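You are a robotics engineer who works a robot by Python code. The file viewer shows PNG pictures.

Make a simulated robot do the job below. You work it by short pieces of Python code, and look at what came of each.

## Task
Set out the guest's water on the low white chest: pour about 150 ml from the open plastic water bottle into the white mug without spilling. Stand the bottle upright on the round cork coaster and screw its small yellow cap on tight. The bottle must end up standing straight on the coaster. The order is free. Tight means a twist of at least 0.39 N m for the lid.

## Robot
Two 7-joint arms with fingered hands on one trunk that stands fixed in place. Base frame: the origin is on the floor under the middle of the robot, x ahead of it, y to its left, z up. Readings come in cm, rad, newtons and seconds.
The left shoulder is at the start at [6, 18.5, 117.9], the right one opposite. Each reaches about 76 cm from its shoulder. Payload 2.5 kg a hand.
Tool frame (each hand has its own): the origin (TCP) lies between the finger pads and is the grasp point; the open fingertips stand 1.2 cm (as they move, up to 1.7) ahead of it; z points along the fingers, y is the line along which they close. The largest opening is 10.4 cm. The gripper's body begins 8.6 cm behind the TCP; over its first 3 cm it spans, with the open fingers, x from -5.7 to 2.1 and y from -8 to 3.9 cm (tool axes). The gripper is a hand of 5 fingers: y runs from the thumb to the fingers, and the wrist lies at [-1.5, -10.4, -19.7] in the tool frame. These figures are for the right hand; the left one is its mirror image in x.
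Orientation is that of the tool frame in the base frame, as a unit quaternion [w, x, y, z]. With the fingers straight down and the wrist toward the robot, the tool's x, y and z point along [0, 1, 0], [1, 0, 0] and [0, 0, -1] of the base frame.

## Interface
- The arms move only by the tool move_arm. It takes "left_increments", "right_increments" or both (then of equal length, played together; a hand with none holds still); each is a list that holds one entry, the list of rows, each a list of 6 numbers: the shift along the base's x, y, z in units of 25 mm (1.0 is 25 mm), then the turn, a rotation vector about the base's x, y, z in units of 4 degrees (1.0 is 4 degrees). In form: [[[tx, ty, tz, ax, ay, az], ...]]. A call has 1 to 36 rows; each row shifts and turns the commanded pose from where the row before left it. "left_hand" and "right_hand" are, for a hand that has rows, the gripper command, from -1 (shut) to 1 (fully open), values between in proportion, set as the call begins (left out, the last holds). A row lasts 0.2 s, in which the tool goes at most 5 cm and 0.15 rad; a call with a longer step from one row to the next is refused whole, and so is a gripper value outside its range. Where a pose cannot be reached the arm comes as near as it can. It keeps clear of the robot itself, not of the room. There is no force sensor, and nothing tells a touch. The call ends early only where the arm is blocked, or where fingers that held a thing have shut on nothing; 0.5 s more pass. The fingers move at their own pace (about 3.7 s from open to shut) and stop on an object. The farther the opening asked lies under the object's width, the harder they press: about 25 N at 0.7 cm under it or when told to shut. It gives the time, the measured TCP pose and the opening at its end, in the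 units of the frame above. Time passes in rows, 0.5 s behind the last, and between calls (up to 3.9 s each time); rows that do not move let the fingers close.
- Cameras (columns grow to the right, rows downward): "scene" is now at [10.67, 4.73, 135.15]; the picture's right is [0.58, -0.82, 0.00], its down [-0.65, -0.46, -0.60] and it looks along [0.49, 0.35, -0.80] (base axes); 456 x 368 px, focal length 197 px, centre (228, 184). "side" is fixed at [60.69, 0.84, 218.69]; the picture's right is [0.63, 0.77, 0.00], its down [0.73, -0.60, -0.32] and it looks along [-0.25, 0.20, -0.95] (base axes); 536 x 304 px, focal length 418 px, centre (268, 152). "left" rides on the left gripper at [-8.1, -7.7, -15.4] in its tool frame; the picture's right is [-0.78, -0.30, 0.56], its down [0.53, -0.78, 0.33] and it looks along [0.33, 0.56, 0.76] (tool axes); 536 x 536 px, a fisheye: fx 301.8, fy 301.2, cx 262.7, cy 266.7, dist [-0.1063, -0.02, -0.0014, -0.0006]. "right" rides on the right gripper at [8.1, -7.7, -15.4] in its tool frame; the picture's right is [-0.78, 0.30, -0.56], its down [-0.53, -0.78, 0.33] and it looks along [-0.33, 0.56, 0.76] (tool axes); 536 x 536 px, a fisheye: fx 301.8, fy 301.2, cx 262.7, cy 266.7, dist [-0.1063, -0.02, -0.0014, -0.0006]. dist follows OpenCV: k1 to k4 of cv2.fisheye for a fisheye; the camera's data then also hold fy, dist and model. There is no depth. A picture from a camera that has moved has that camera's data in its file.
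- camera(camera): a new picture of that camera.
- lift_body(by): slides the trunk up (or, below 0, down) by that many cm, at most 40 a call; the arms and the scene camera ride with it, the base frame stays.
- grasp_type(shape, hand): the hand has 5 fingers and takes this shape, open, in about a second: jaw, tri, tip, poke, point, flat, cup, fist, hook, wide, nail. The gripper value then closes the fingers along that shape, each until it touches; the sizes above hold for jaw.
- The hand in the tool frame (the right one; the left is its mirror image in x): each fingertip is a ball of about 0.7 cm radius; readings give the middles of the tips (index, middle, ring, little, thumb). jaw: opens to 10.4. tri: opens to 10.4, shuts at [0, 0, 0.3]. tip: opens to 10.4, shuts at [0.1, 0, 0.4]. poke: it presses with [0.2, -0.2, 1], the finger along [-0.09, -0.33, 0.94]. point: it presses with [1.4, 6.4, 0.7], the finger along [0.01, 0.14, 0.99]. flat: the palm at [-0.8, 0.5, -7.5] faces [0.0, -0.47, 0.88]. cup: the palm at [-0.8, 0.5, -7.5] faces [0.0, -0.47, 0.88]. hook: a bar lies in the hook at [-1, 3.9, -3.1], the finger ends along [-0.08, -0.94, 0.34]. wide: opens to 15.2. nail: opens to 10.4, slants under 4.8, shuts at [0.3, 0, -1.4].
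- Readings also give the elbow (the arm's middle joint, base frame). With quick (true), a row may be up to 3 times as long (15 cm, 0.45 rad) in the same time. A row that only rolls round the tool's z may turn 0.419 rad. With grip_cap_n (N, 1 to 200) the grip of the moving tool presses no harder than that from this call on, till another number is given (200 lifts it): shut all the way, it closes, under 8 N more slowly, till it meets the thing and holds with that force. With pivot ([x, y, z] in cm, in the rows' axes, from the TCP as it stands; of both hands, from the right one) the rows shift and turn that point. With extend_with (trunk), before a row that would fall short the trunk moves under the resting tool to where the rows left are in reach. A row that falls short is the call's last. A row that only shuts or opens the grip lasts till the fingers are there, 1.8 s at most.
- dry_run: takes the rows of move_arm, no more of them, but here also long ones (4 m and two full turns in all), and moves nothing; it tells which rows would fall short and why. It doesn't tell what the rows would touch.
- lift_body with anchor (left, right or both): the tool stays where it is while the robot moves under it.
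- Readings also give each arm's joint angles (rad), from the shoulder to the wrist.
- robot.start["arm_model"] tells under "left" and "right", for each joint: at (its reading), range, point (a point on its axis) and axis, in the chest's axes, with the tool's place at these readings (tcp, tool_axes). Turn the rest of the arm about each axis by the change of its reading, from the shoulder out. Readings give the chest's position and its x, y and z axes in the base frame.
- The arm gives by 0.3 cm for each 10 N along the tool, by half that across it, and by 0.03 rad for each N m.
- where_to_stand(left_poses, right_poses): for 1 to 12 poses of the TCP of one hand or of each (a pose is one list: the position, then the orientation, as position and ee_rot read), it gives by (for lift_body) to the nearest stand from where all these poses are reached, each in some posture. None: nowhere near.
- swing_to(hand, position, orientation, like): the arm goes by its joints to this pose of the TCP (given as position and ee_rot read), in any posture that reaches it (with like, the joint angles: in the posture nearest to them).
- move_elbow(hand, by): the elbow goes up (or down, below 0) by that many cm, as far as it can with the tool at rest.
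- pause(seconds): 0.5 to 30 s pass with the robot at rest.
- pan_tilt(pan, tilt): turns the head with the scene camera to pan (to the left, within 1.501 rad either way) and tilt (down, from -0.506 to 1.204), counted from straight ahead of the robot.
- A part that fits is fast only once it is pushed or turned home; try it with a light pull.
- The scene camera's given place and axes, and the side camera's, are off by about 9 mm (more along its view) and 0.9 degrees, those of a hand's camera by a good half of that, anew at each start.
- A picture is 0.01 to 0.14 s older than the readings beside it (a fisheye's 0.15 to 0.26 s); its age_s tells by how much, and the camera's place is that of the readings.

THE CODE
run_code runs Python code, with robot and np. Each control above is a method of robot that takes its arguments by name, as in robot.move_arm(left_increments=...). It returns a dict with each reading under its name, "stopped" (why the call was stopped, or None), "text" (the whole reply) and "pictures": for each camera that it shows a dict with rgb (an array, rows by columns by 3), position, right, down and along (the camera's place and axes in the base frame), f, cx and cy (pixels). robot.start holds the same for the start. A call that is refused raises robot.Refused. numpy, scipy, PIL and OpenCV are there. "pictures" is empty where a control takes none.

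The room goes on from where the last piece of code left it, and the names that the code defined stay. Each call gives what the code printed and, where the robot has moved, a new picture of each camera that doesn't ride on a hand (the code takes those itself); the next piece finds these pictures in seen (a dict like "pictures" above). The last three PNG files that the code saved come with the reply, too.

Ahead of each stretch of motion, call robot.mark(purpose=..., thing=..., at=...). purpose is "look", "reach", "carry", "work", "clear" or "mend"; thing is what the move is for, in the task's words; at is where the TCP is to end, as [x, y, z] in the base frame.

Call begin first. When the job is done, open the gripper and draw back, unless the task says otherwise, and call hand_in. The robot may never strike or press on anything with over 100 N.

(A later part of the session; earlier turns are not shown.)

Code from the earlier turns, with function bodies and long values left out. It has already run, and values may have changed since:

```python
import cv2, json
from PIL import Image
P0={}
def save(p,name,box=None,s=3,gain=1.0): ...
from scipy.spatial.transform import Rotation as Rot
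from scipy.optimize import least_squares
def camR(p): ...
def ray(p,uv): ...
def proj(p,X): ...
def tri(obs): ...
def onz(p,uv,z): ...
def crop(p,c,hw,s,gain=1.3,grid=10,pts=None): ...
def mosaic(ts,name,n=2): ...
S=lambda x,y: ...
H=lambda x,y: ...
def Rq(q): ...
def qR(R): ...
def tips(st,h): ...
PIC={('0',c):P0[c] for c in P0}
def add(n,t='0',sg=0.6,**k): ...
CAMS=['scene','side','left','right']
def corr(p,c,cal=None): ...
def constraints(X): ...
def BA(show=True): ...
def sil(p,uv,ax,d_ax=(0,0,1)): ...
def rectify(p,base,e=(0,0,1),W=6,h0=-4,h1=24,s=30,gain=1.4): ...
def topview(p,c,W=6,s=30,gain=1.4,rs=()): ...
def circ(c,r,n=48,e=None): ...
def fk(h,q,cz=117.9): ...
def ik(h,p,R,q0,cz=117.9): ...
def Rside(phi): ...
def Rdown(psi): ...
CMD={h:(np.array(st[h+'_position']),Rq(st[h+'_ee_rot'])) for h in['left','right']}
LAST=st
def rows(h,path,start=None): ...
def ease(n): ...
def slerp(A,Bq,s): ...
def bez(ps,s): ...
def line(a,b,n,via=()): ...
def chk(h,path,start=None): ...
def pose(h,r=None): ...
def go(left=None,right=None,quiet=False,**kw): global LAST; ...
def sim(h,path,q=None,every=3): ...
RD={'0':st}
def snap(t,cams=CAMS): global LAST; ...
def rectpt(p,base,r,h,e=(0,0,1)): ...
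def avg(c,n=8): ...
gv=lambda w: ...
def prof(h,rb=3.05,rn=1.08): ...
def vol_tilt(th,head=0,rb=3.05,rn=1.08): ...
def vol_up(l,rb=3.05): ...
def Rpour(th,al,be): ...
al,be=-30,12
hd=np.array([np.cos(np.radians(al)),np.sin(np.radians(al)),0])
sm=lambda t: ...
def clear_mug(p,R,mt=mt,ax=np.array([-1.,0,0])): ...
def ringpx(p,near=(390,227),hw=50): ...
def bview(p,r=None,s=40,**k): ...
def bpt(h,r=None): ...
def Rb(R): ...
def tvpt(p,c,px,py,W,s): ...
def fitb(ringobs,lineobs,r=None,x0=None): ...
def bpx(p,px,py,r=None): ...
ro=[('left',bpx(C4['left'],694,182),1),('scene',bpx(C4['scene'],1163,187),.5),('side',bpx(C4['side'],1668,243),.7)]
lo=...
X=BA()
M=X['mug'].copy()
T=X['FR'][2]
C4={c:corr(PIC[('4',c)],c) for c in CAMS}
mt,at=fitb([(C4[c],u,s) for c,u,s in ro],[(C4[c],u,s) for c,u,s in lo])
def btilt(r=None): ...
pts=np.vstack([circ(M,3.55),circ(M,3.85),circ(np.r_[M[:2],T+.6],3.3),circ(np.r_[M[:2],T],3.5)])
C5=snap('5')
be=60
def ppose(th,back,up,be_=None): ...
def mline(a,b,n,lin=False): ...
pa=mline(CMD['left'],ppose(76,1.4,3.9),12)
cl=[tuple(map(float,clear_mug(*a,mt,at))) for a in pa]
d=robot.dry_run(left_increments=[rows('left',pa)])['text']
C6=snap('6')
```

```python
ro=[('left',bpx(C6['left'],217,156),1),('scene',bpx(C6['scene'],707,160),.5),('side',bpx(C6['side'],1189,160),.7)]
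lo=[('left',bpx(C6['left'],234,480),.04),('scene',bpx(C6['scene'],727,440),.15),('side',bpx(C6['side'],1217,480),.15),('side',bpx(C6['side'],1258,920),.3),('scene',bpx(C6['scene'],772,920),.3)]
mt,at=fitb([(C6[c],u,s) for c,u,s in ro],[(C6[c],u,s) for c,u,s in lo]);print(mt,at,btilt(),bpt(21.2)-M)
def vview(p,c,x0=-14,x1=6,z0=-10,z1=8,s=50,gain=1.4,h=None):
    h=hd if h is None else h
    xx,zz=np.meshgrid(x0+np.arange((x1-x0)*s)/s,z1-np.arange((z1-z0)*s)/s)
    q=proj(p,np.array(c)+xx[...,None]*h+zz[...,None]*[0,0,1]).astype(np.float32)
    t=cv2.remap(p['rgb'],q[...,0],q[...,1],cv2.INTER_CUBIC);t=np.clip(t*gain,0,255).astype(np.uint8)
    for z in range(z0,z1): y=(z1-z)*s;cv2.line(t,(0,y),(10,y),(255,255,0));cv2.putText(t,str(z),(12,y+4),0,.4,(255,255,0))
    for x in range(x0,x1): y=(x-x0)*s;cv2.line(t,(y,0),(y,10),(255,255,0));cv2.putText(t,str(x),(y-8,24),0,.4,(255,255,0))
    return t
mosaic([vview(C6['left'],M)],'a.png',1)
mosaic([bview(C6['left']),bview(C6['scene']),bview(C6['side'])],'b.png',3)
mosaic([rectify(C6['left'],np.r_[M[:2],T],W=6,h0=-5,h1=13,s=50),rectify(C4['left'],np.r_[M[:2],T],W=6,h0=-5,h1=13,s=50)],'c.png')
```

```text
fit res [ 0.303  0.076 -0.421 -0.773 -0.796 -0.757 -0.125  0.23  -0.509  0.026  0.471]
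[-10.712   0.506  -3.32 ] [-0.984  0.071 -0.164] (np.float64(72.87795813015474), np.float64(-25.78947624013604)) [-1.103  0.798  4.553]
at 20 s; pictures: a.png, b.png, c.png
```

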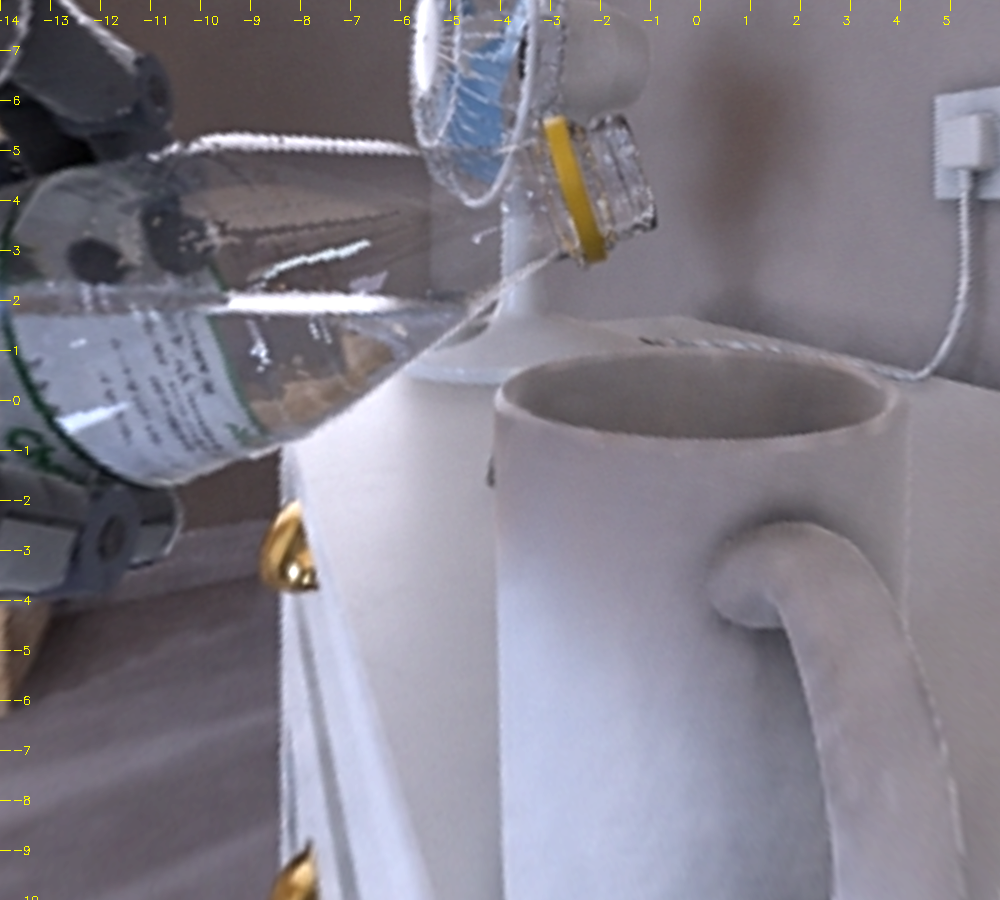

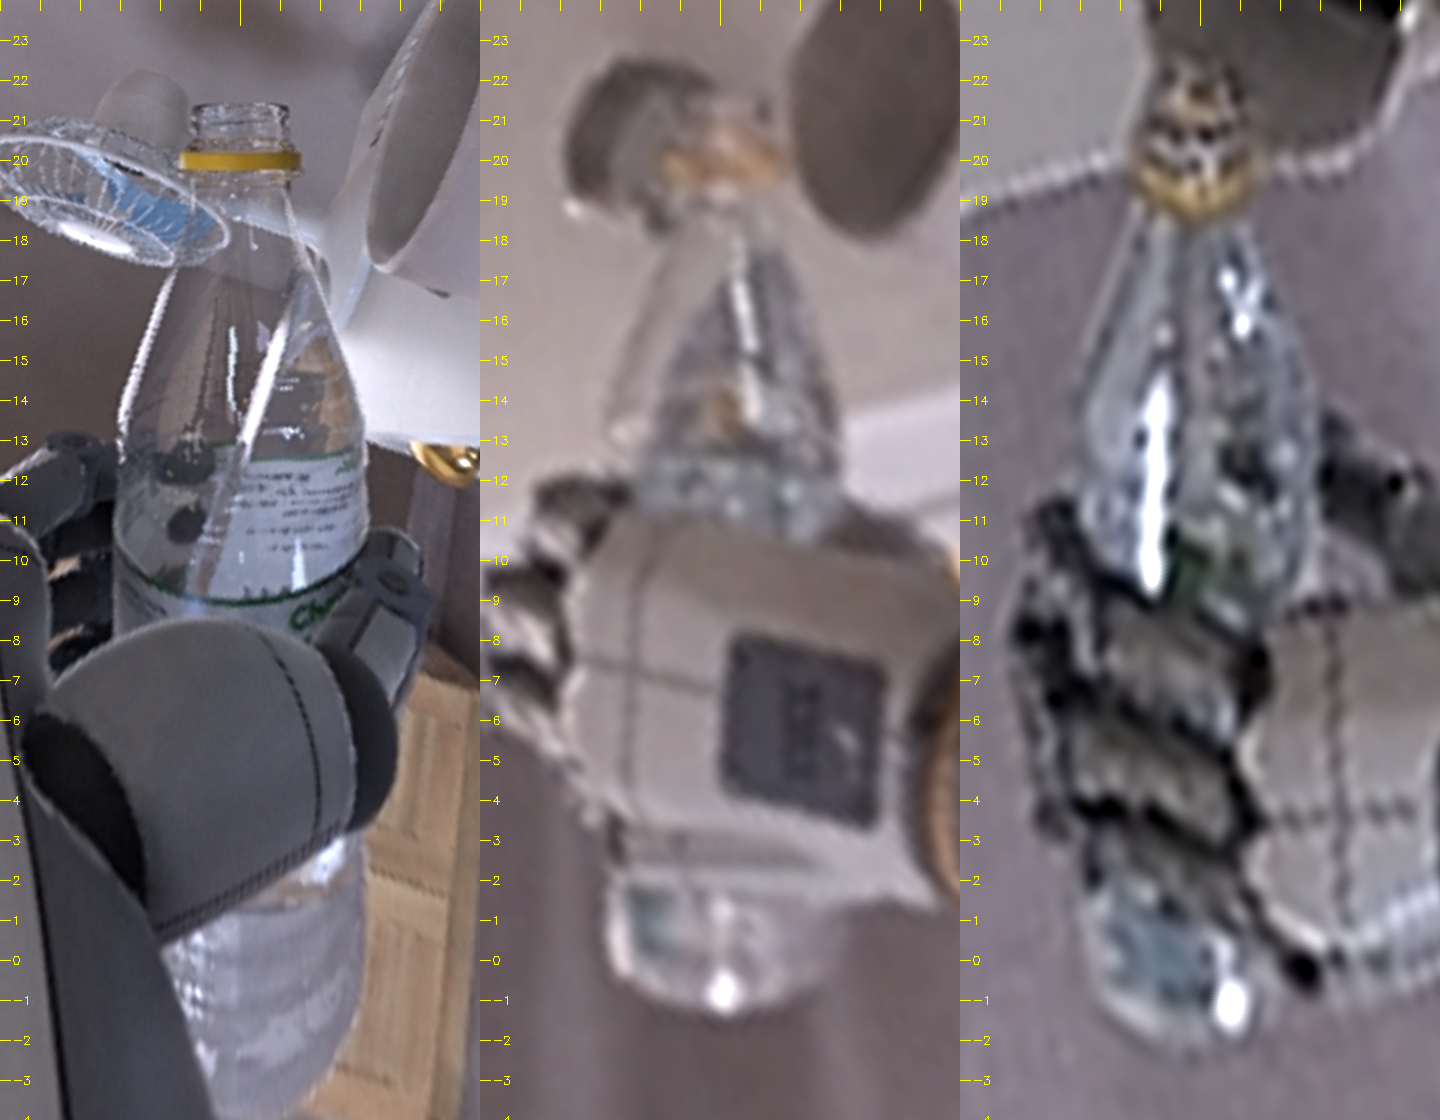

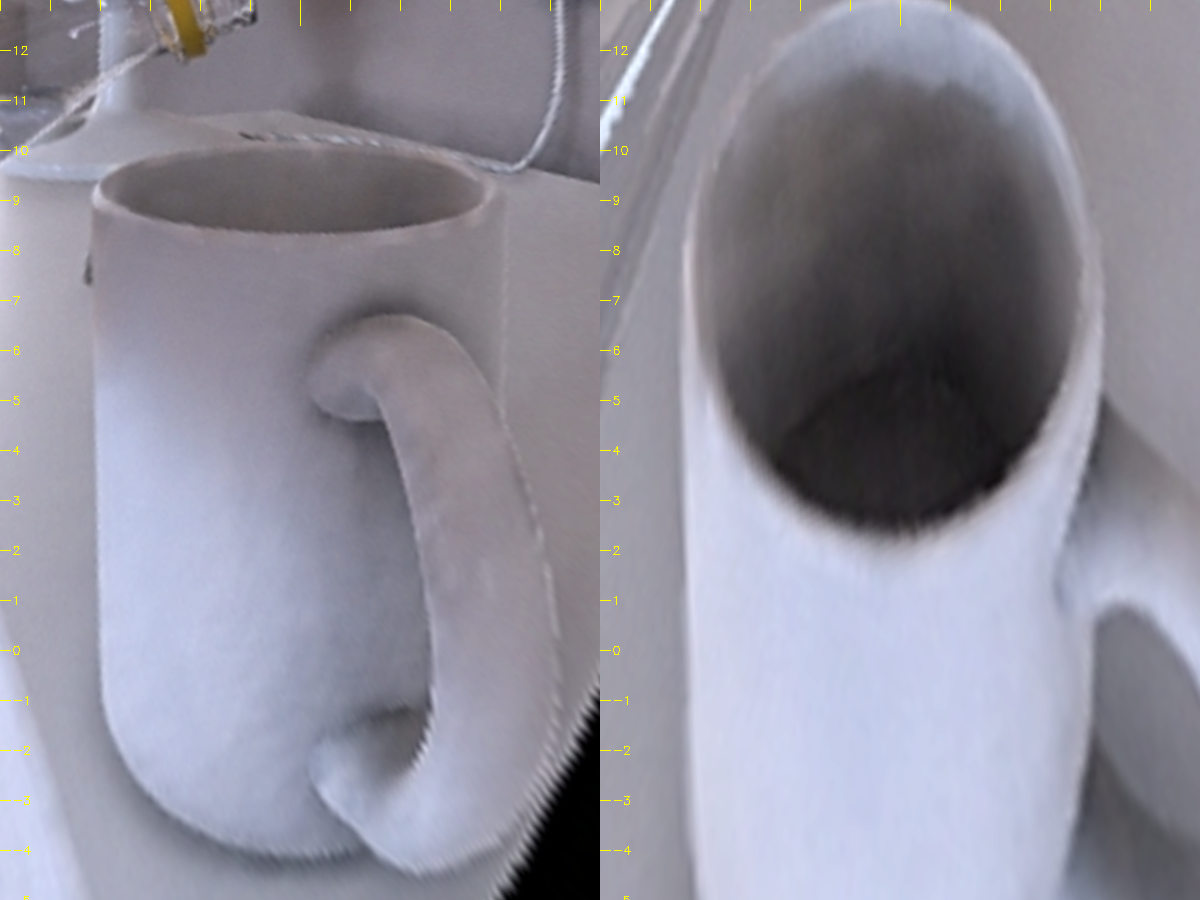

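```python
print('volume now',vol_tilt(72.9,-1.5))
def tilt_to(th,back,up):
    p,R=CMD['left'];e=pose('left')[1].apply(at);k=np.cross([0,0,1],e);k/=np.linalg.norm(k)
    R2=Rot.from_rotvec(k*np.radians(th-btilt()[0]))*R
    return (M-back*hd+[0,0,up]-R2.apply(mt),R2)
a=tilt_to(78.5,1.4,3.8);b=tilt_to(83,1.4,3.3)
pa=mline(CMD['left'],a,5,True)+mline(a,b,10,True)
cl=[tuple(map(float,clear_mug(*x,mt,at))) for x in pa];print(cl)
assert min(c[0] for c in cl)>1.1
go(left=pa)
C7=snap('7');print(ringpx(C7['left']),LAST['left_fingertips'])
mosaic([vview(C7['left'],M,z0=-4)],'a.png',1)
mosaic([bview(C7['left']),bview(C7['scene']),bview(C7['side'])],'b.png',3)
mosaic([topview(x[c],M,6,40,gain=2) for x in(C6,C7) for c in CAMS[:2]],'c.png',2)
```

```text
volume now 331.6384501604734
[(1.6, 4.3), (1.6, 4.5), (1.6, 4.6), (1.5, 4.8), (1.5, 5.0), (1.5, 5.0), (1.4, 5.1), (1.4, 5.2), (1.4, 5.3), (1.4, 5.3), (1.4, 5.4), (1.4, 5.5), (1.4, 5.5), (1.4, 5.5), (1.4, 5.6)]
24.1 left [22.49 64.71 90.71] err [-0.157 -0.104  0.178] [-0.133  0.053  0.238] open 4.32 q [-0.075, -0.017, 1.223, 1.733, -0.346, -0.019, 0.386] elbow [4.86, 20.01, 90.83] chest [0.01, 0.0, 117.94]
[373.195 208.668 356.721] [[-0.57, 2.69, 0.33], [1.12, 2.77, 0.4], [2.8, 3.1, -0.05], [4.26, 4.01, -1.26], [-0.24, -3.42, 0.26]]
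at 24 s; pictures: scene, side, a.png, b.png, c.png
```

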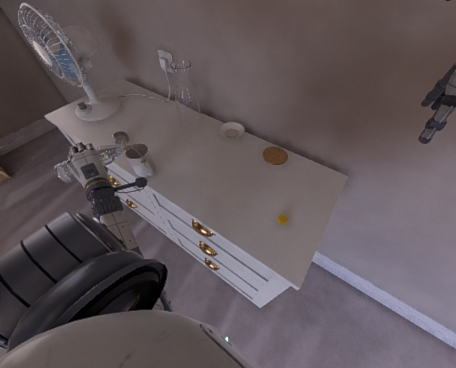

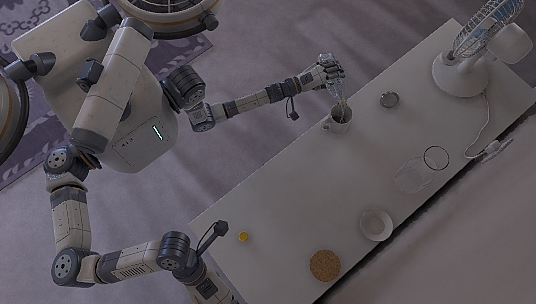

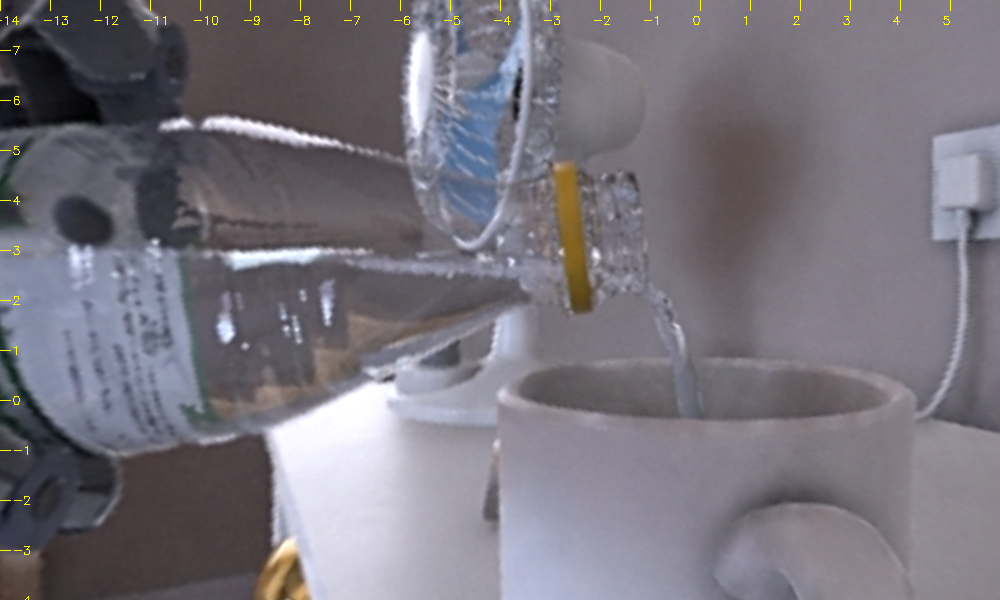

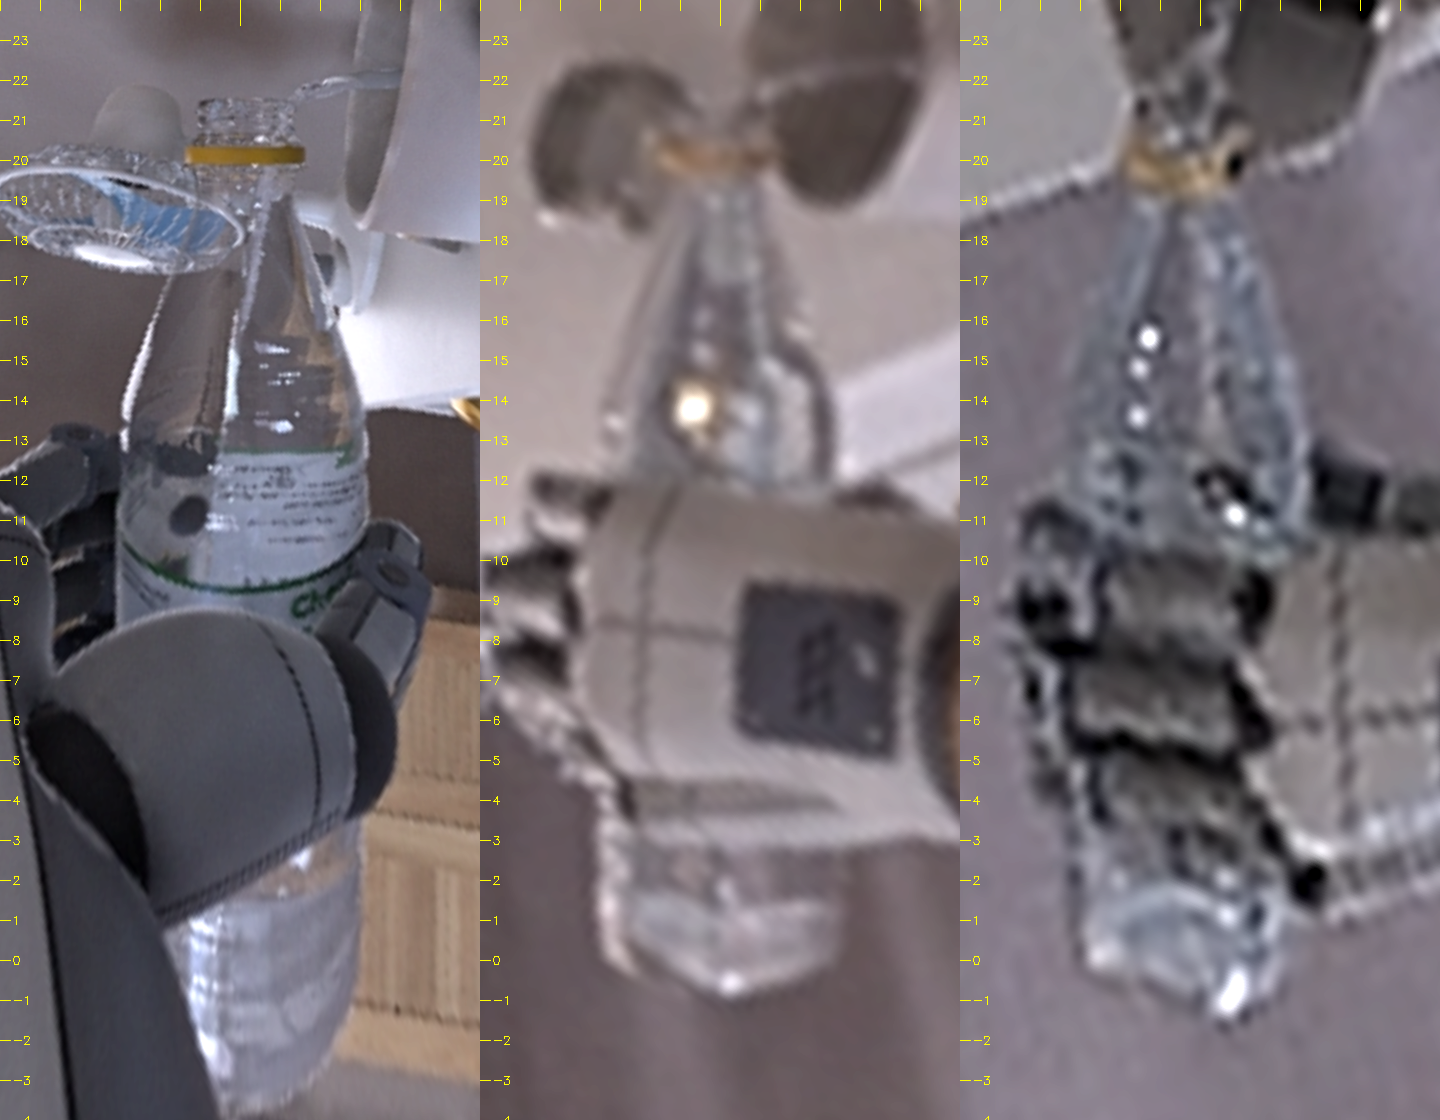

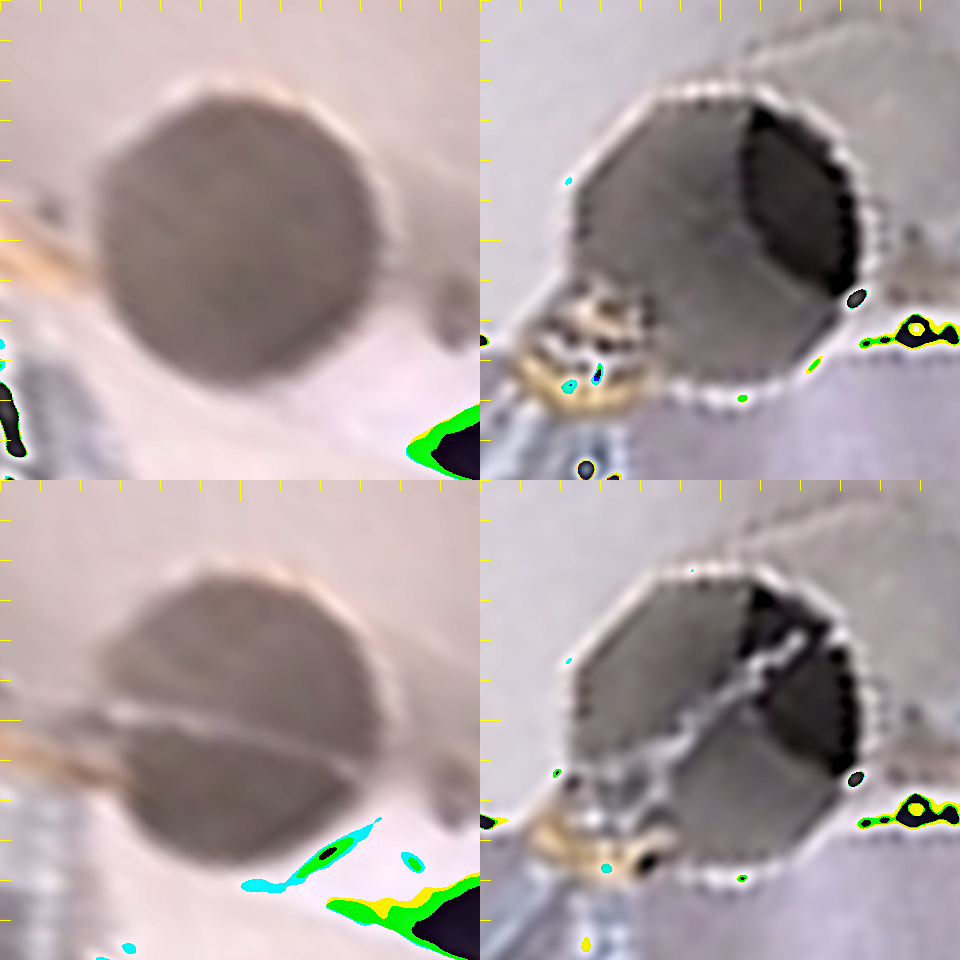

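```python
from scipy.optimize import brentq
def waterline(V,r=None):
    q,R=pose('left',r);e=R.apply(at);m=q+R.apply(mt);th=btilt(r)[0];t=np.radians(th)
    hdw=brentq(lambda x:vol_tilt(th,x)-V,-22,5);z=m[2]-1.08*np.sin(t)+hdw
    up=np.array([0,0,1.])-e[2]*e;up/=np.linalg.norm(up);sd=np.cross(e,up);pts=[]
    for h in np.arange(9,21.2,.5):
        c=m+(h-21.2)*e;u=(z-c[2])/up[2];rr=prof(h)
        if abs(u)<rr: pts+=[c+u*up+sg*np.sqrt(rr*rr-u*u)*sd for sg in(-1,1)]
    return np.array(pts),z,hdw
def track(p,ref):
    # update in-hand pose by the ring's sideways shift about the grip point
    global mt,at
    mt0,at0,px0=ref;q,R=pose('left');rg=mt0-1.35*at0;g=mt0-10.9*at0
    o,d1=ray(p,ringpx(p)[:2]);o,d0=ray(p,px0[:2]);L=np.linalg.norm(q+R.apply(rg)-o)
    dv=R.inv().apply(d1-d0)*L;rg2=rg+dv;a=rg2-g;at=a/np.linalg.norm(a);mt=rg2+1.35*at
REF=(mt.copy(),at.copy(),ringpx(C6['left']))
def pourlook(t):
    C=snap(t,CAMS[:3]);track(C['left'],REF);print('t',LAST['time_s'],ringpx(C['left']),'tilt',btilt(),'mouth',bpt(21.2)-M,'cam z',C['left']['position'][2]-M[2])
    e=pose('left')[1].apply(at);h=np.r_[e[:2],0];h/=np.linalg.norm(h);c=np.r_[bpt(21.2)[:2],M[2]]
    im=vview(C['left'],c,x0=-13,x1=6,z0=-2,z1=8,s=70,h=h)
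    for V in range(150,351,25):
        z=waterline(V)[1]-M[2];y=int((8-z)*70)
        for x in(130,330): cv2.line(im,(x,y),(x+12,y),(255,0,0))
        cv2.putText(im,str(V),(345,y+4),0,.4,(255,0,0))
    mosaic([im],'a.png',1);mosaic([bview(C['left']),np.vstack([topview(C[k],M,6,40,gain=1.9) for k in CAMS[:2]]+[np.zeros((160,480,3),np.uint8)])],'b.png',2)
    return C
pa=mline(CMD['left'],tilt_to(86,1.55,3.1),8,True)
go(left=pa);C8=pourlook('8')
```

```text
30.1 left [22.34 64.94 91.04] err [-0.1    0.014  0.119] [0.017 0.004 0.161] open 4.32 q [-0.084, -0.012, 1.218, 1.742, -0.365, -0.023, 0.363] elbow [4.13, 19.91, 90.9] chest [0.01, 0.0, 117.94]
t 30.1 [373.294 208.555 356.09 ] tilt (np.float64(86.1653181905865), np.float64(-25.681300859562462)) mouth [-1.377  0.795  3.193] cam z 2.3841795243864254
at 30 s; pictures: scene, side, a.png, b.png
```

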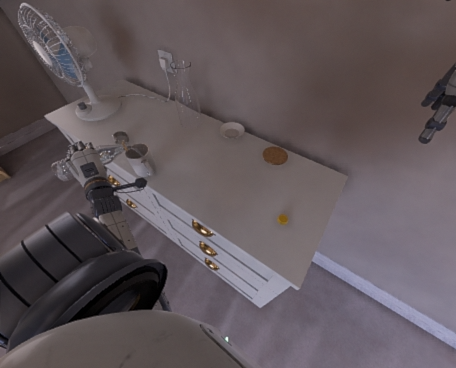

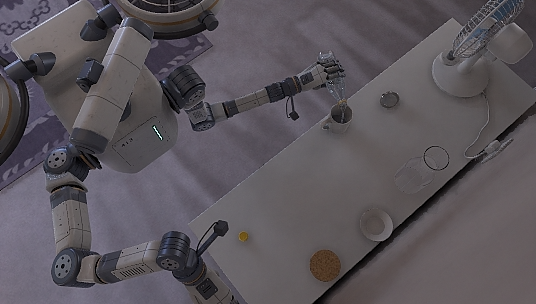

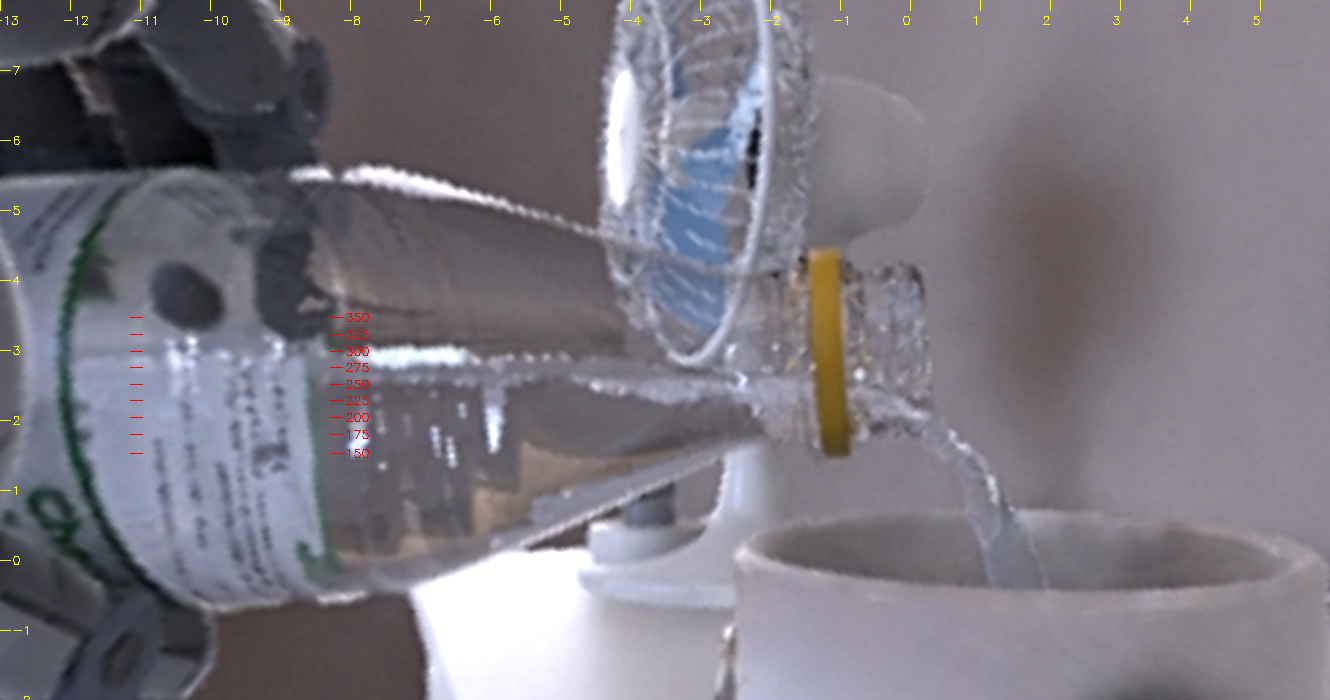

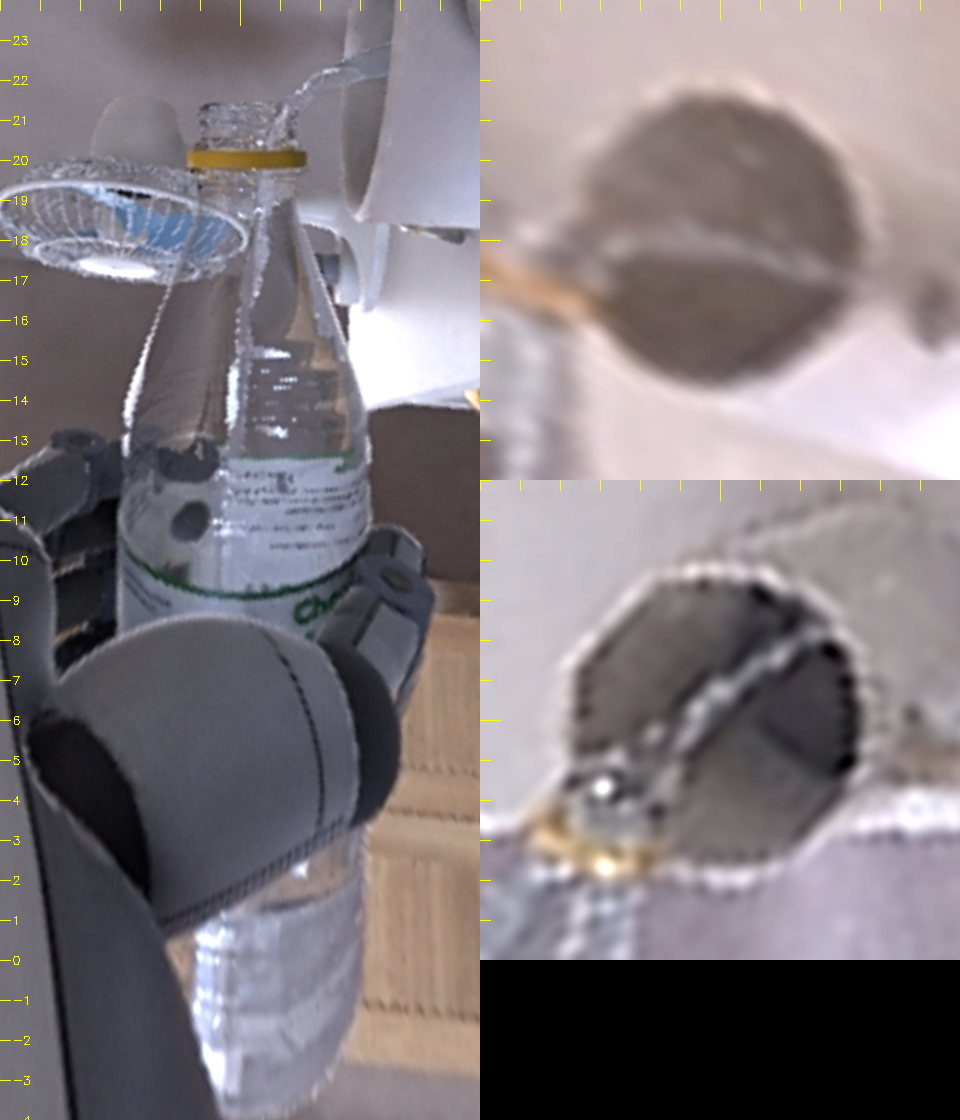

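```python
# hand camera's mount, averaged, so that tool pose and picture agree exactly
def mount(h,keys):
    ts=[];Rs=[]
    for t in keys:
        q,R=pose(h,RD[t]);p=PIC[(t,h)];ts.append(R.inv().apply(p['position']-q));Rs.append(R.inv()*Rot.from_matrix(camR(p)))
    print(np.array(ts));return np.median(ts,0),Rot.concatenate(Rs).mean()
MNT={'left':mount('left',['0','1','2','3','4','5','6','7','8'])}
def campose(h,t):
    p=PIC[(t,h)];R=Rot.from_matrix(camR(p))*MNT[h][1].inv();return {h+'_position':(p['position']-R.apply(MNT[h][0])).tolist(),h+'_ee_rot':qR(R)}
Ca=pourlook('8b');ia=np.array(Image.open('a.png'))
pa=mline(CMD['left'],tilt_to(88.5,1.55,3.0),8,True)
go(left=pa);C9=pourlook('9');mosaic([ia,np.array(Image.open('a.png'))],'a.png',1)
```

```text
[[ -8.164  -7.75  -15.377]
 [ -8.104  -7.618 -15.393]
 [ -8.113  -7.64  -15.421]
 [ -8.091  -7.634 -15.439]
 [ -7.948  -7.733 -15.29 ]
 [ -7.947  -7.744 -15.281]
 [ -8.085  -7.671 -15.384]
 [ -8.134  -7.657 -15.254]
 [ -8.14   -7.683 -15.268]]
t 30.1 [373.113 207.353 345.574] tilt (np.float64(85.86901044905444), np.float64(-25.686794916443564)) mouth [-1.349  0.78   3.252] cam z 2.3944818335402402
37.7 left [22.29 64.98 91.45] err [-0.029 -0.002  0.152] [ 0.002 -0.166  0.153] open 4.23 q [-0.094, -0.009, 1.213, 1.756, -0.38, -0.03, 0.346] elbow [3.84, 19.91, 90.9] chest [0.01, -0.01, 117.94]
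t 37.7 [373.539 207.367 335.08 ] tilt (np.float64(88.43068871123285), np.float64(-25.689799244045314)) mouth [-1.341  0.791  3.162] cam z 2.3110817089033873
at 38 s; pictures: scene, side, b.png, a.png
```

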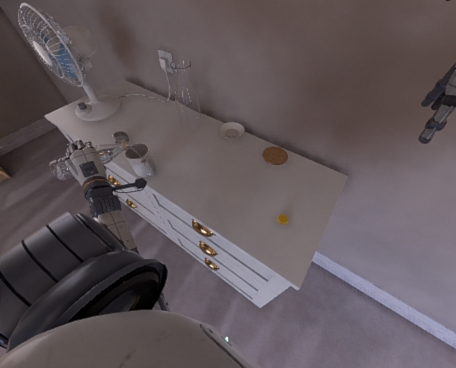

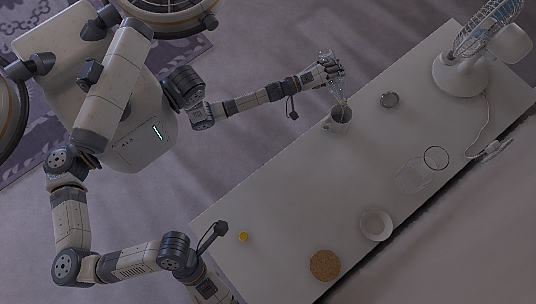

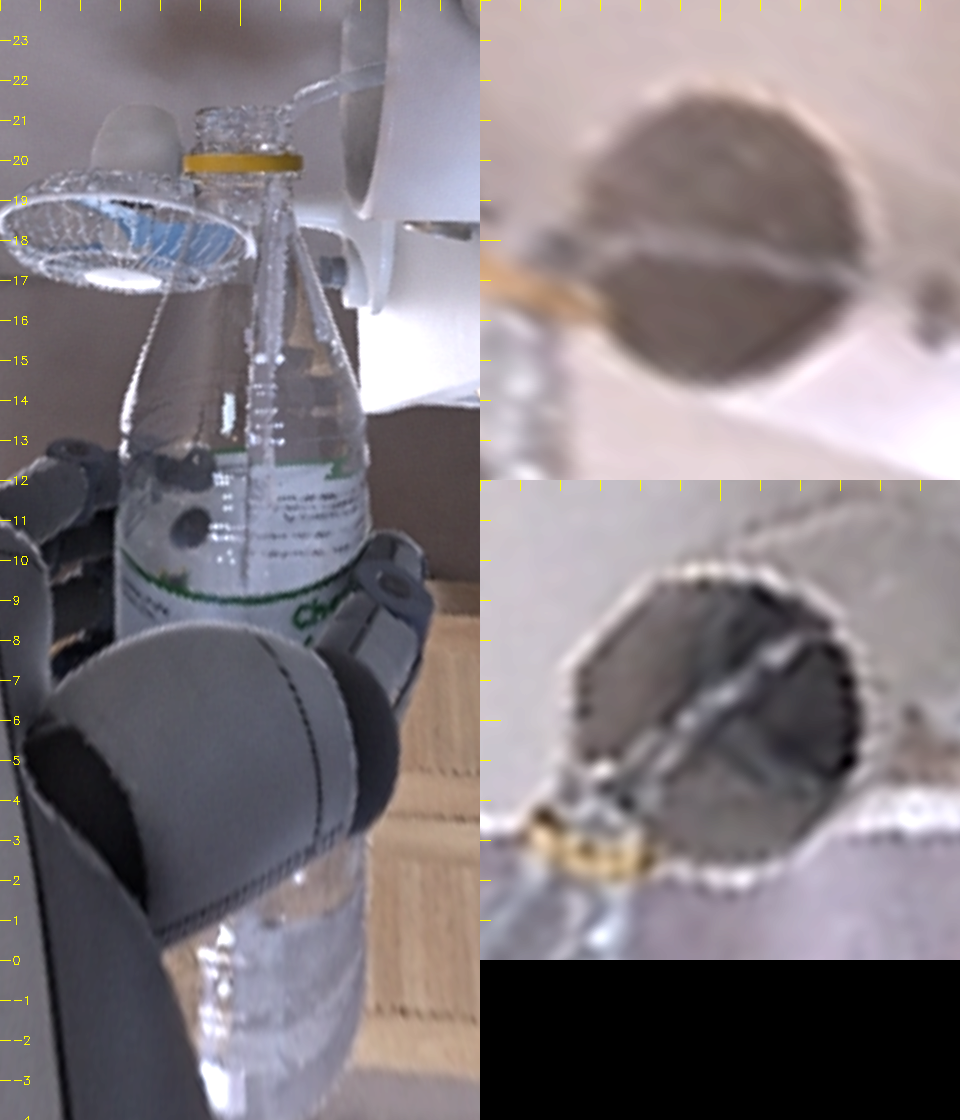

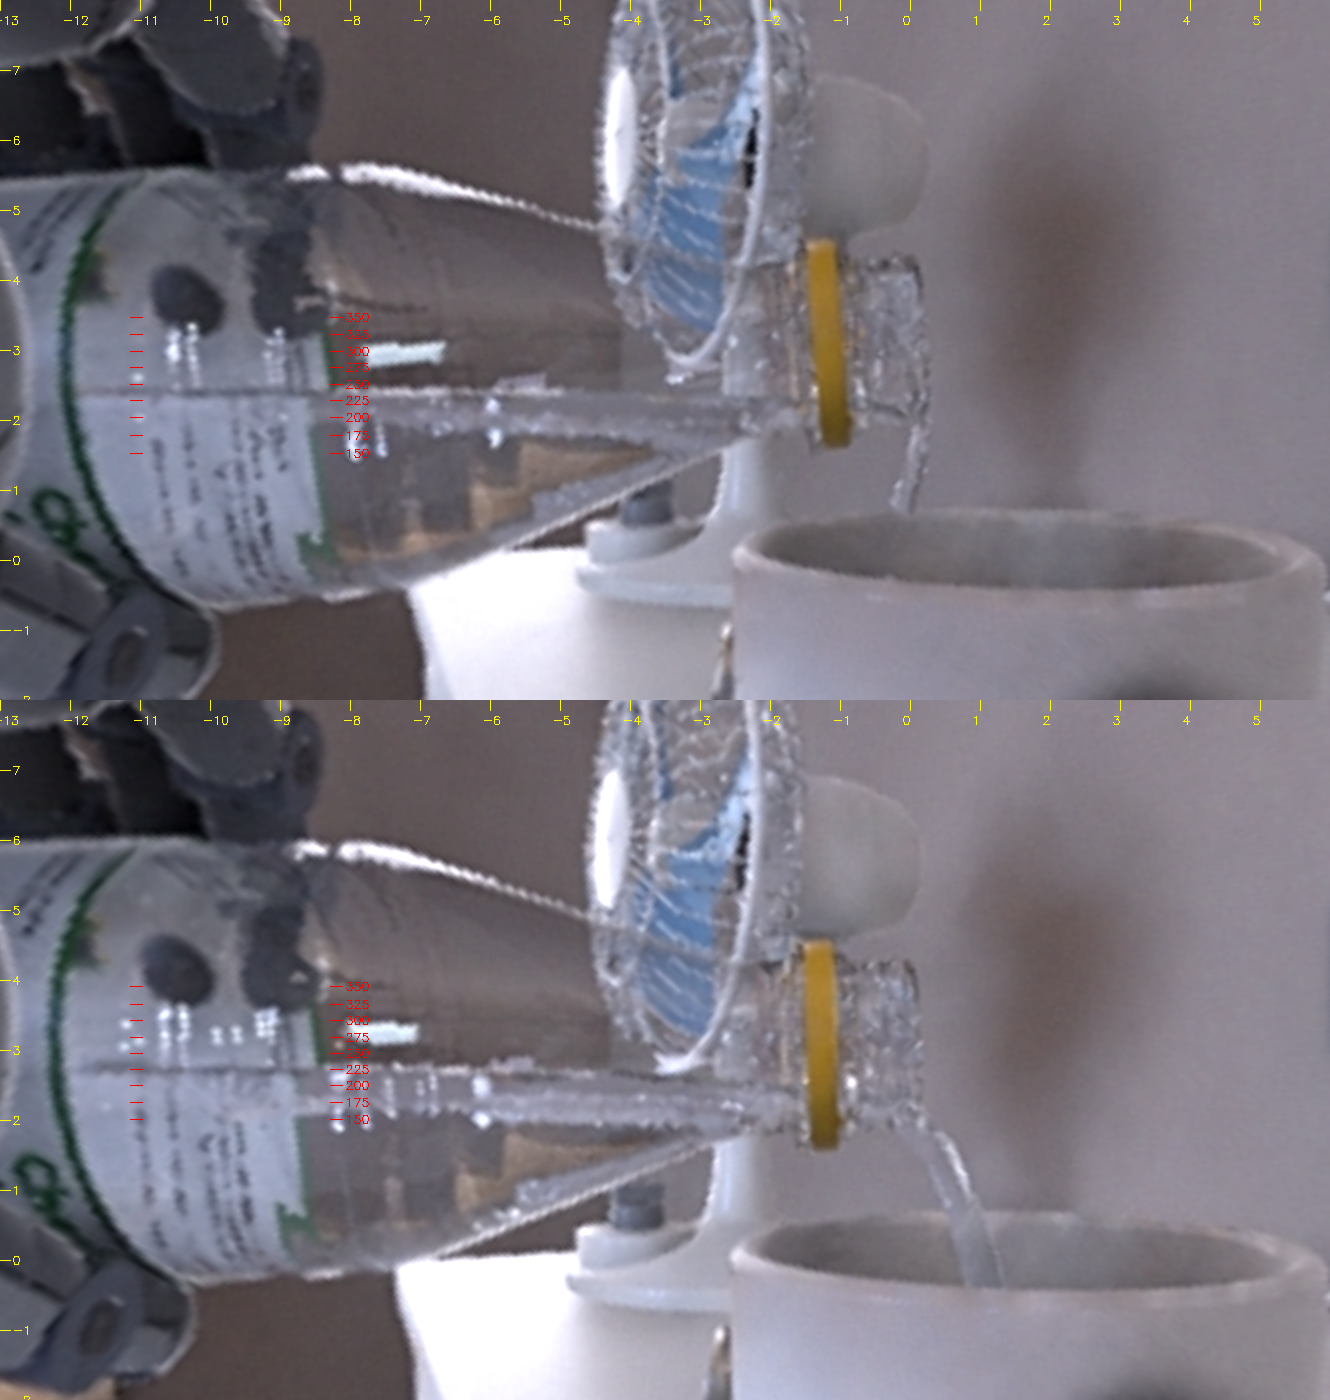

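```python
Ca=pourlook('9b');ia=np.array(Image.open('a.png'))
a=tilt_to(76,1.3,4.3)
Rr=tilt_to(28,0,0)[1];pr=np.array([26,61,101.])
pa=mline(CMD['left'],a,4,True)
for t in np.arange(1,14)/13:
    s=1-(1-t)**1.5;pa.append((bez([a[0],a[0]+[0,0,5],pr],s),slerp(a[1],Rr,s)))
cl=[tuple(map(float,clear_mug(*x,mt,at))) for x in pa];print(cl);chk('left',pa)
assert min(c[0] for c in cl)>1.0
robot.mark(purpose='carry',thing='plastic water bottle',at=pr.tolist())
go(left=pa)
C10=snap('10');print(ringpx(C10['left']))
save(C10['left'],'b.png',None,2,1.3)
mosaic([topview(C10[k],M,5,50,gain=1.9) for k in CAMS[:3]],'c.png',3)
mosaic([ia],'a.png',1)
```

```text
t 37.7 [373.586 207.404 336.693] tilt (np.float64(88.4486665382719), np.float64(-25.688908700557924)) mouth [-1.34   0.791  3.159] cam z 2.3412044779822594
[(1.5, 5.9), (1.6, 5.8), (1.7, 5.3), (1.7, 4.8), (3.1, 5.5), (4.0, 5.9), (3.5, 6.3), (3.6, 6.8), (4.2, 7.3), (4.9, 7.8), (5.5, 8.3), (5.7, 8.9), (5.8, 9.4), (5.9, 9.9), (5.7, 10.4), (5.7, 10.7), (5.7, 10.9)]
left 17 max step cm 1.1429602908063876 rad 0.09478091116977058
45.9 left [ 25.89  61.08 101.11] err [-0.11  0.08  0.11] [-0.134  0.205 -0.062] open 4.22 q [0.005, -0.028, 1.175, 2.135, -0.171, -0.569, 1.054] elbow [6.65, 19.57, 90.83] chest [0.01, -0.01, 117.95]
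[373.223 208.737 337.469]
at 46 s; pictures: scene, side, b.png, c.png, a.png
```

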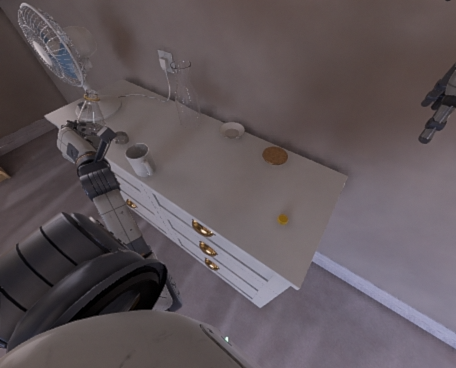

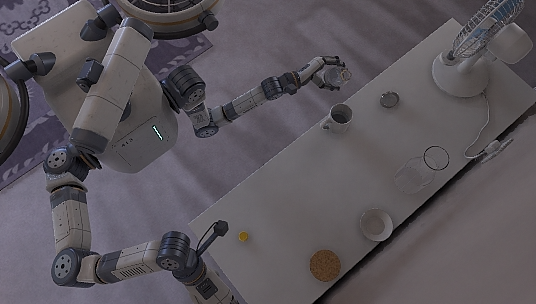

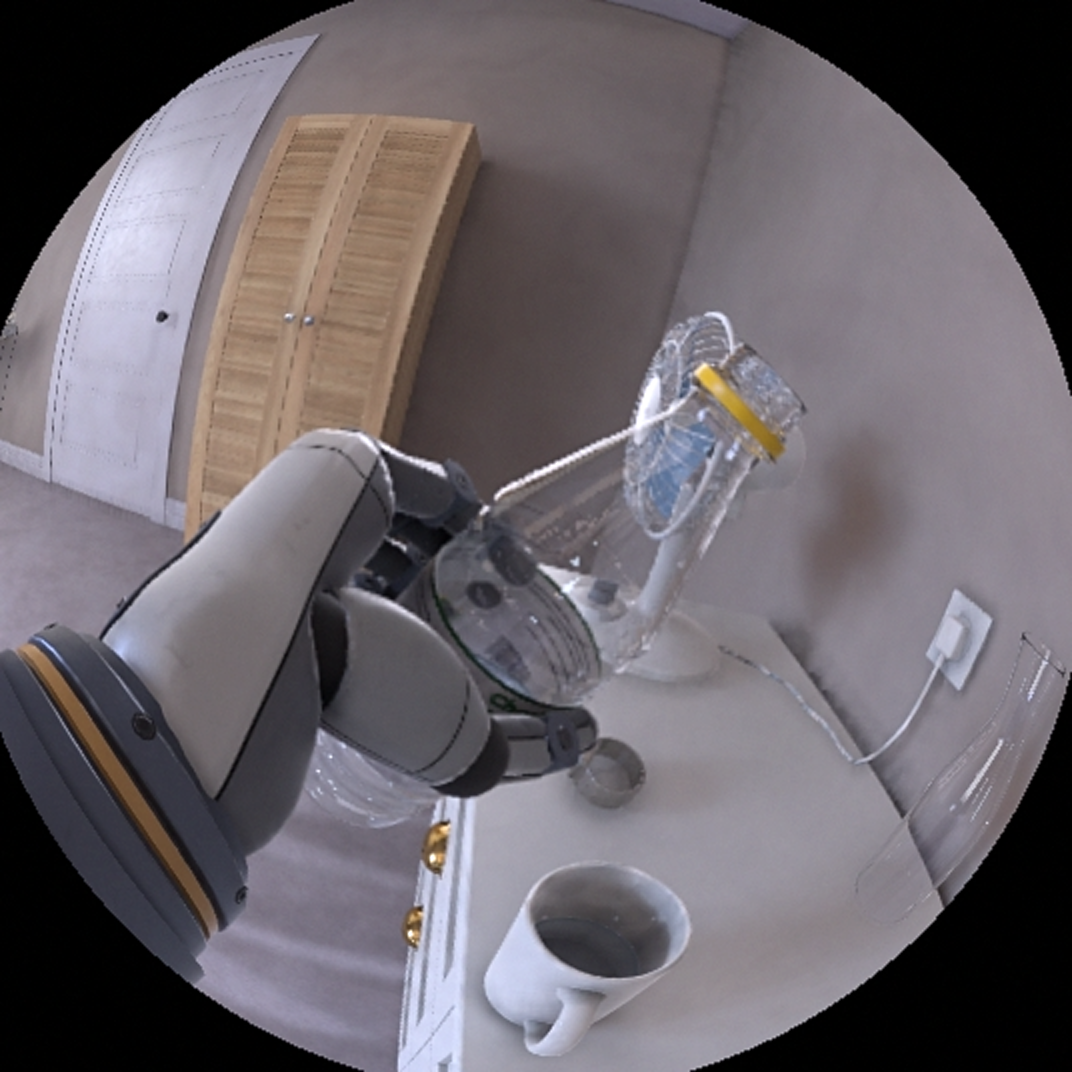

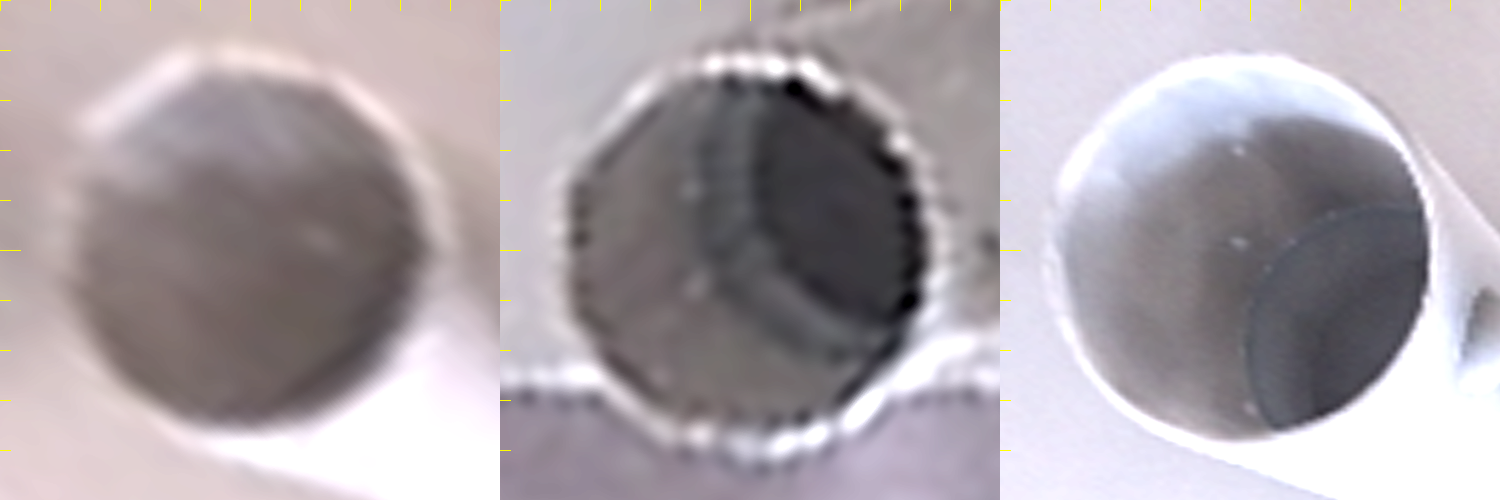

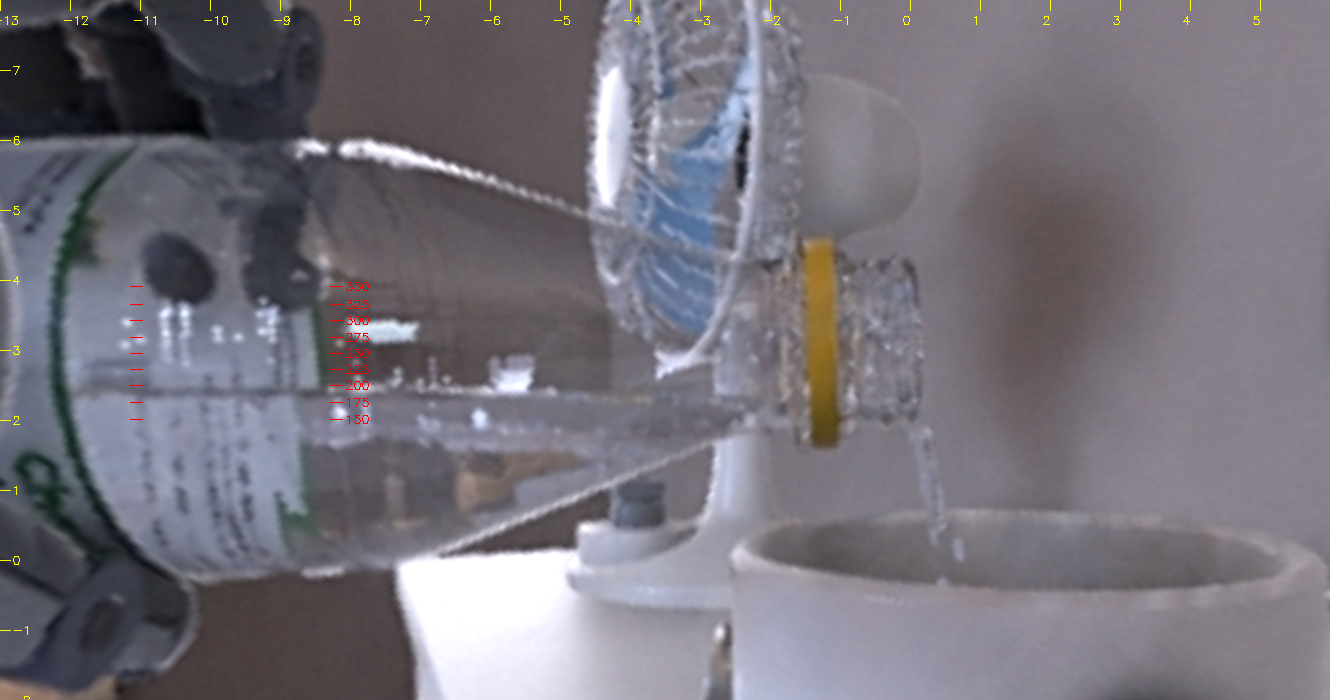

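```python
p=C10['left']
rim=[(1060,245),(1250,62),(1431,250),(1240,437),(1375,382)]
wl=[(1280,428),(1257,392),(1248,350),(1253,305),(1270,268),(1300,238),(1345,215),(1385,207),(1420,210)]
wp=[tvpt(p,M,x-1000,y,5,50) for x,y in wl]
for cxy in([0,0],[0.05,0.15]):
    f=lambda x:[np.linalg.norm(onz(p,u,x[0])[:2]-M[:2]-cxy)-x[1] for u in wp]
    s=least_squares(f,[84,3.5]);print(cxy,s.x,s.x[0]-T,s.fun)
    for r in(3.4,3.5,3.6):
        s=least_squares(lambda x:f([x[0],r]),[84]);print(r,s.x[0]-T,np.pi*r*r*(s.x[0]-T-.55))
print(M,T)
mosaic([topview(p,np.r_[M[:2],T+4.2],5,50,gain=1.9,rs=[3.5]),topview(C10['side'],np.r_[M[:2],T+4.2],5,50,gain=1.9,rs=[3.5]),topview(C4['left'],np.r_[M[:2],T+.5],5,50,gain=2.9,rs=[3.3]),topview(C4['side'],np.r_[M[:2],T+.5],5,50,gain=1.9,rs=[3.3]),topview(corr(P0['left'],'left'),np.r_[M[:2],T+.5],5,50,gain=2.9,rs=[3.3]),topview(p,M,5,50,gain=1.1,rs=[3.6])],'c.png',3)
```

```text
[0, 0] [84.248  3.356] 4.230088340463425 [-0.041  0.007  0.011  0.019  0.022 -0.027 -0.045  0.007  0.048]
3.4 4.162067290841719 131.17876539348464
3.5 4.007031021977696 133.042144957995
3.6 3.8526244305334103 134.466488404948
[0.05, 0.15] [84.026  3.383] 4.007872864701213 [-0.083 -0.029 -0.016  0.005  0.02  -0.015 -0.018  0.044  0.092]
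3.4 3.9814830950023605 124.62052326996591
3.5 3.826248374277654 126.08481334358571
3.6 3.6716164619876395 127.0967415821971
[33.097 58.025 89.13 ] 80.0182887471299
at 46 s; pictures: c.png
```

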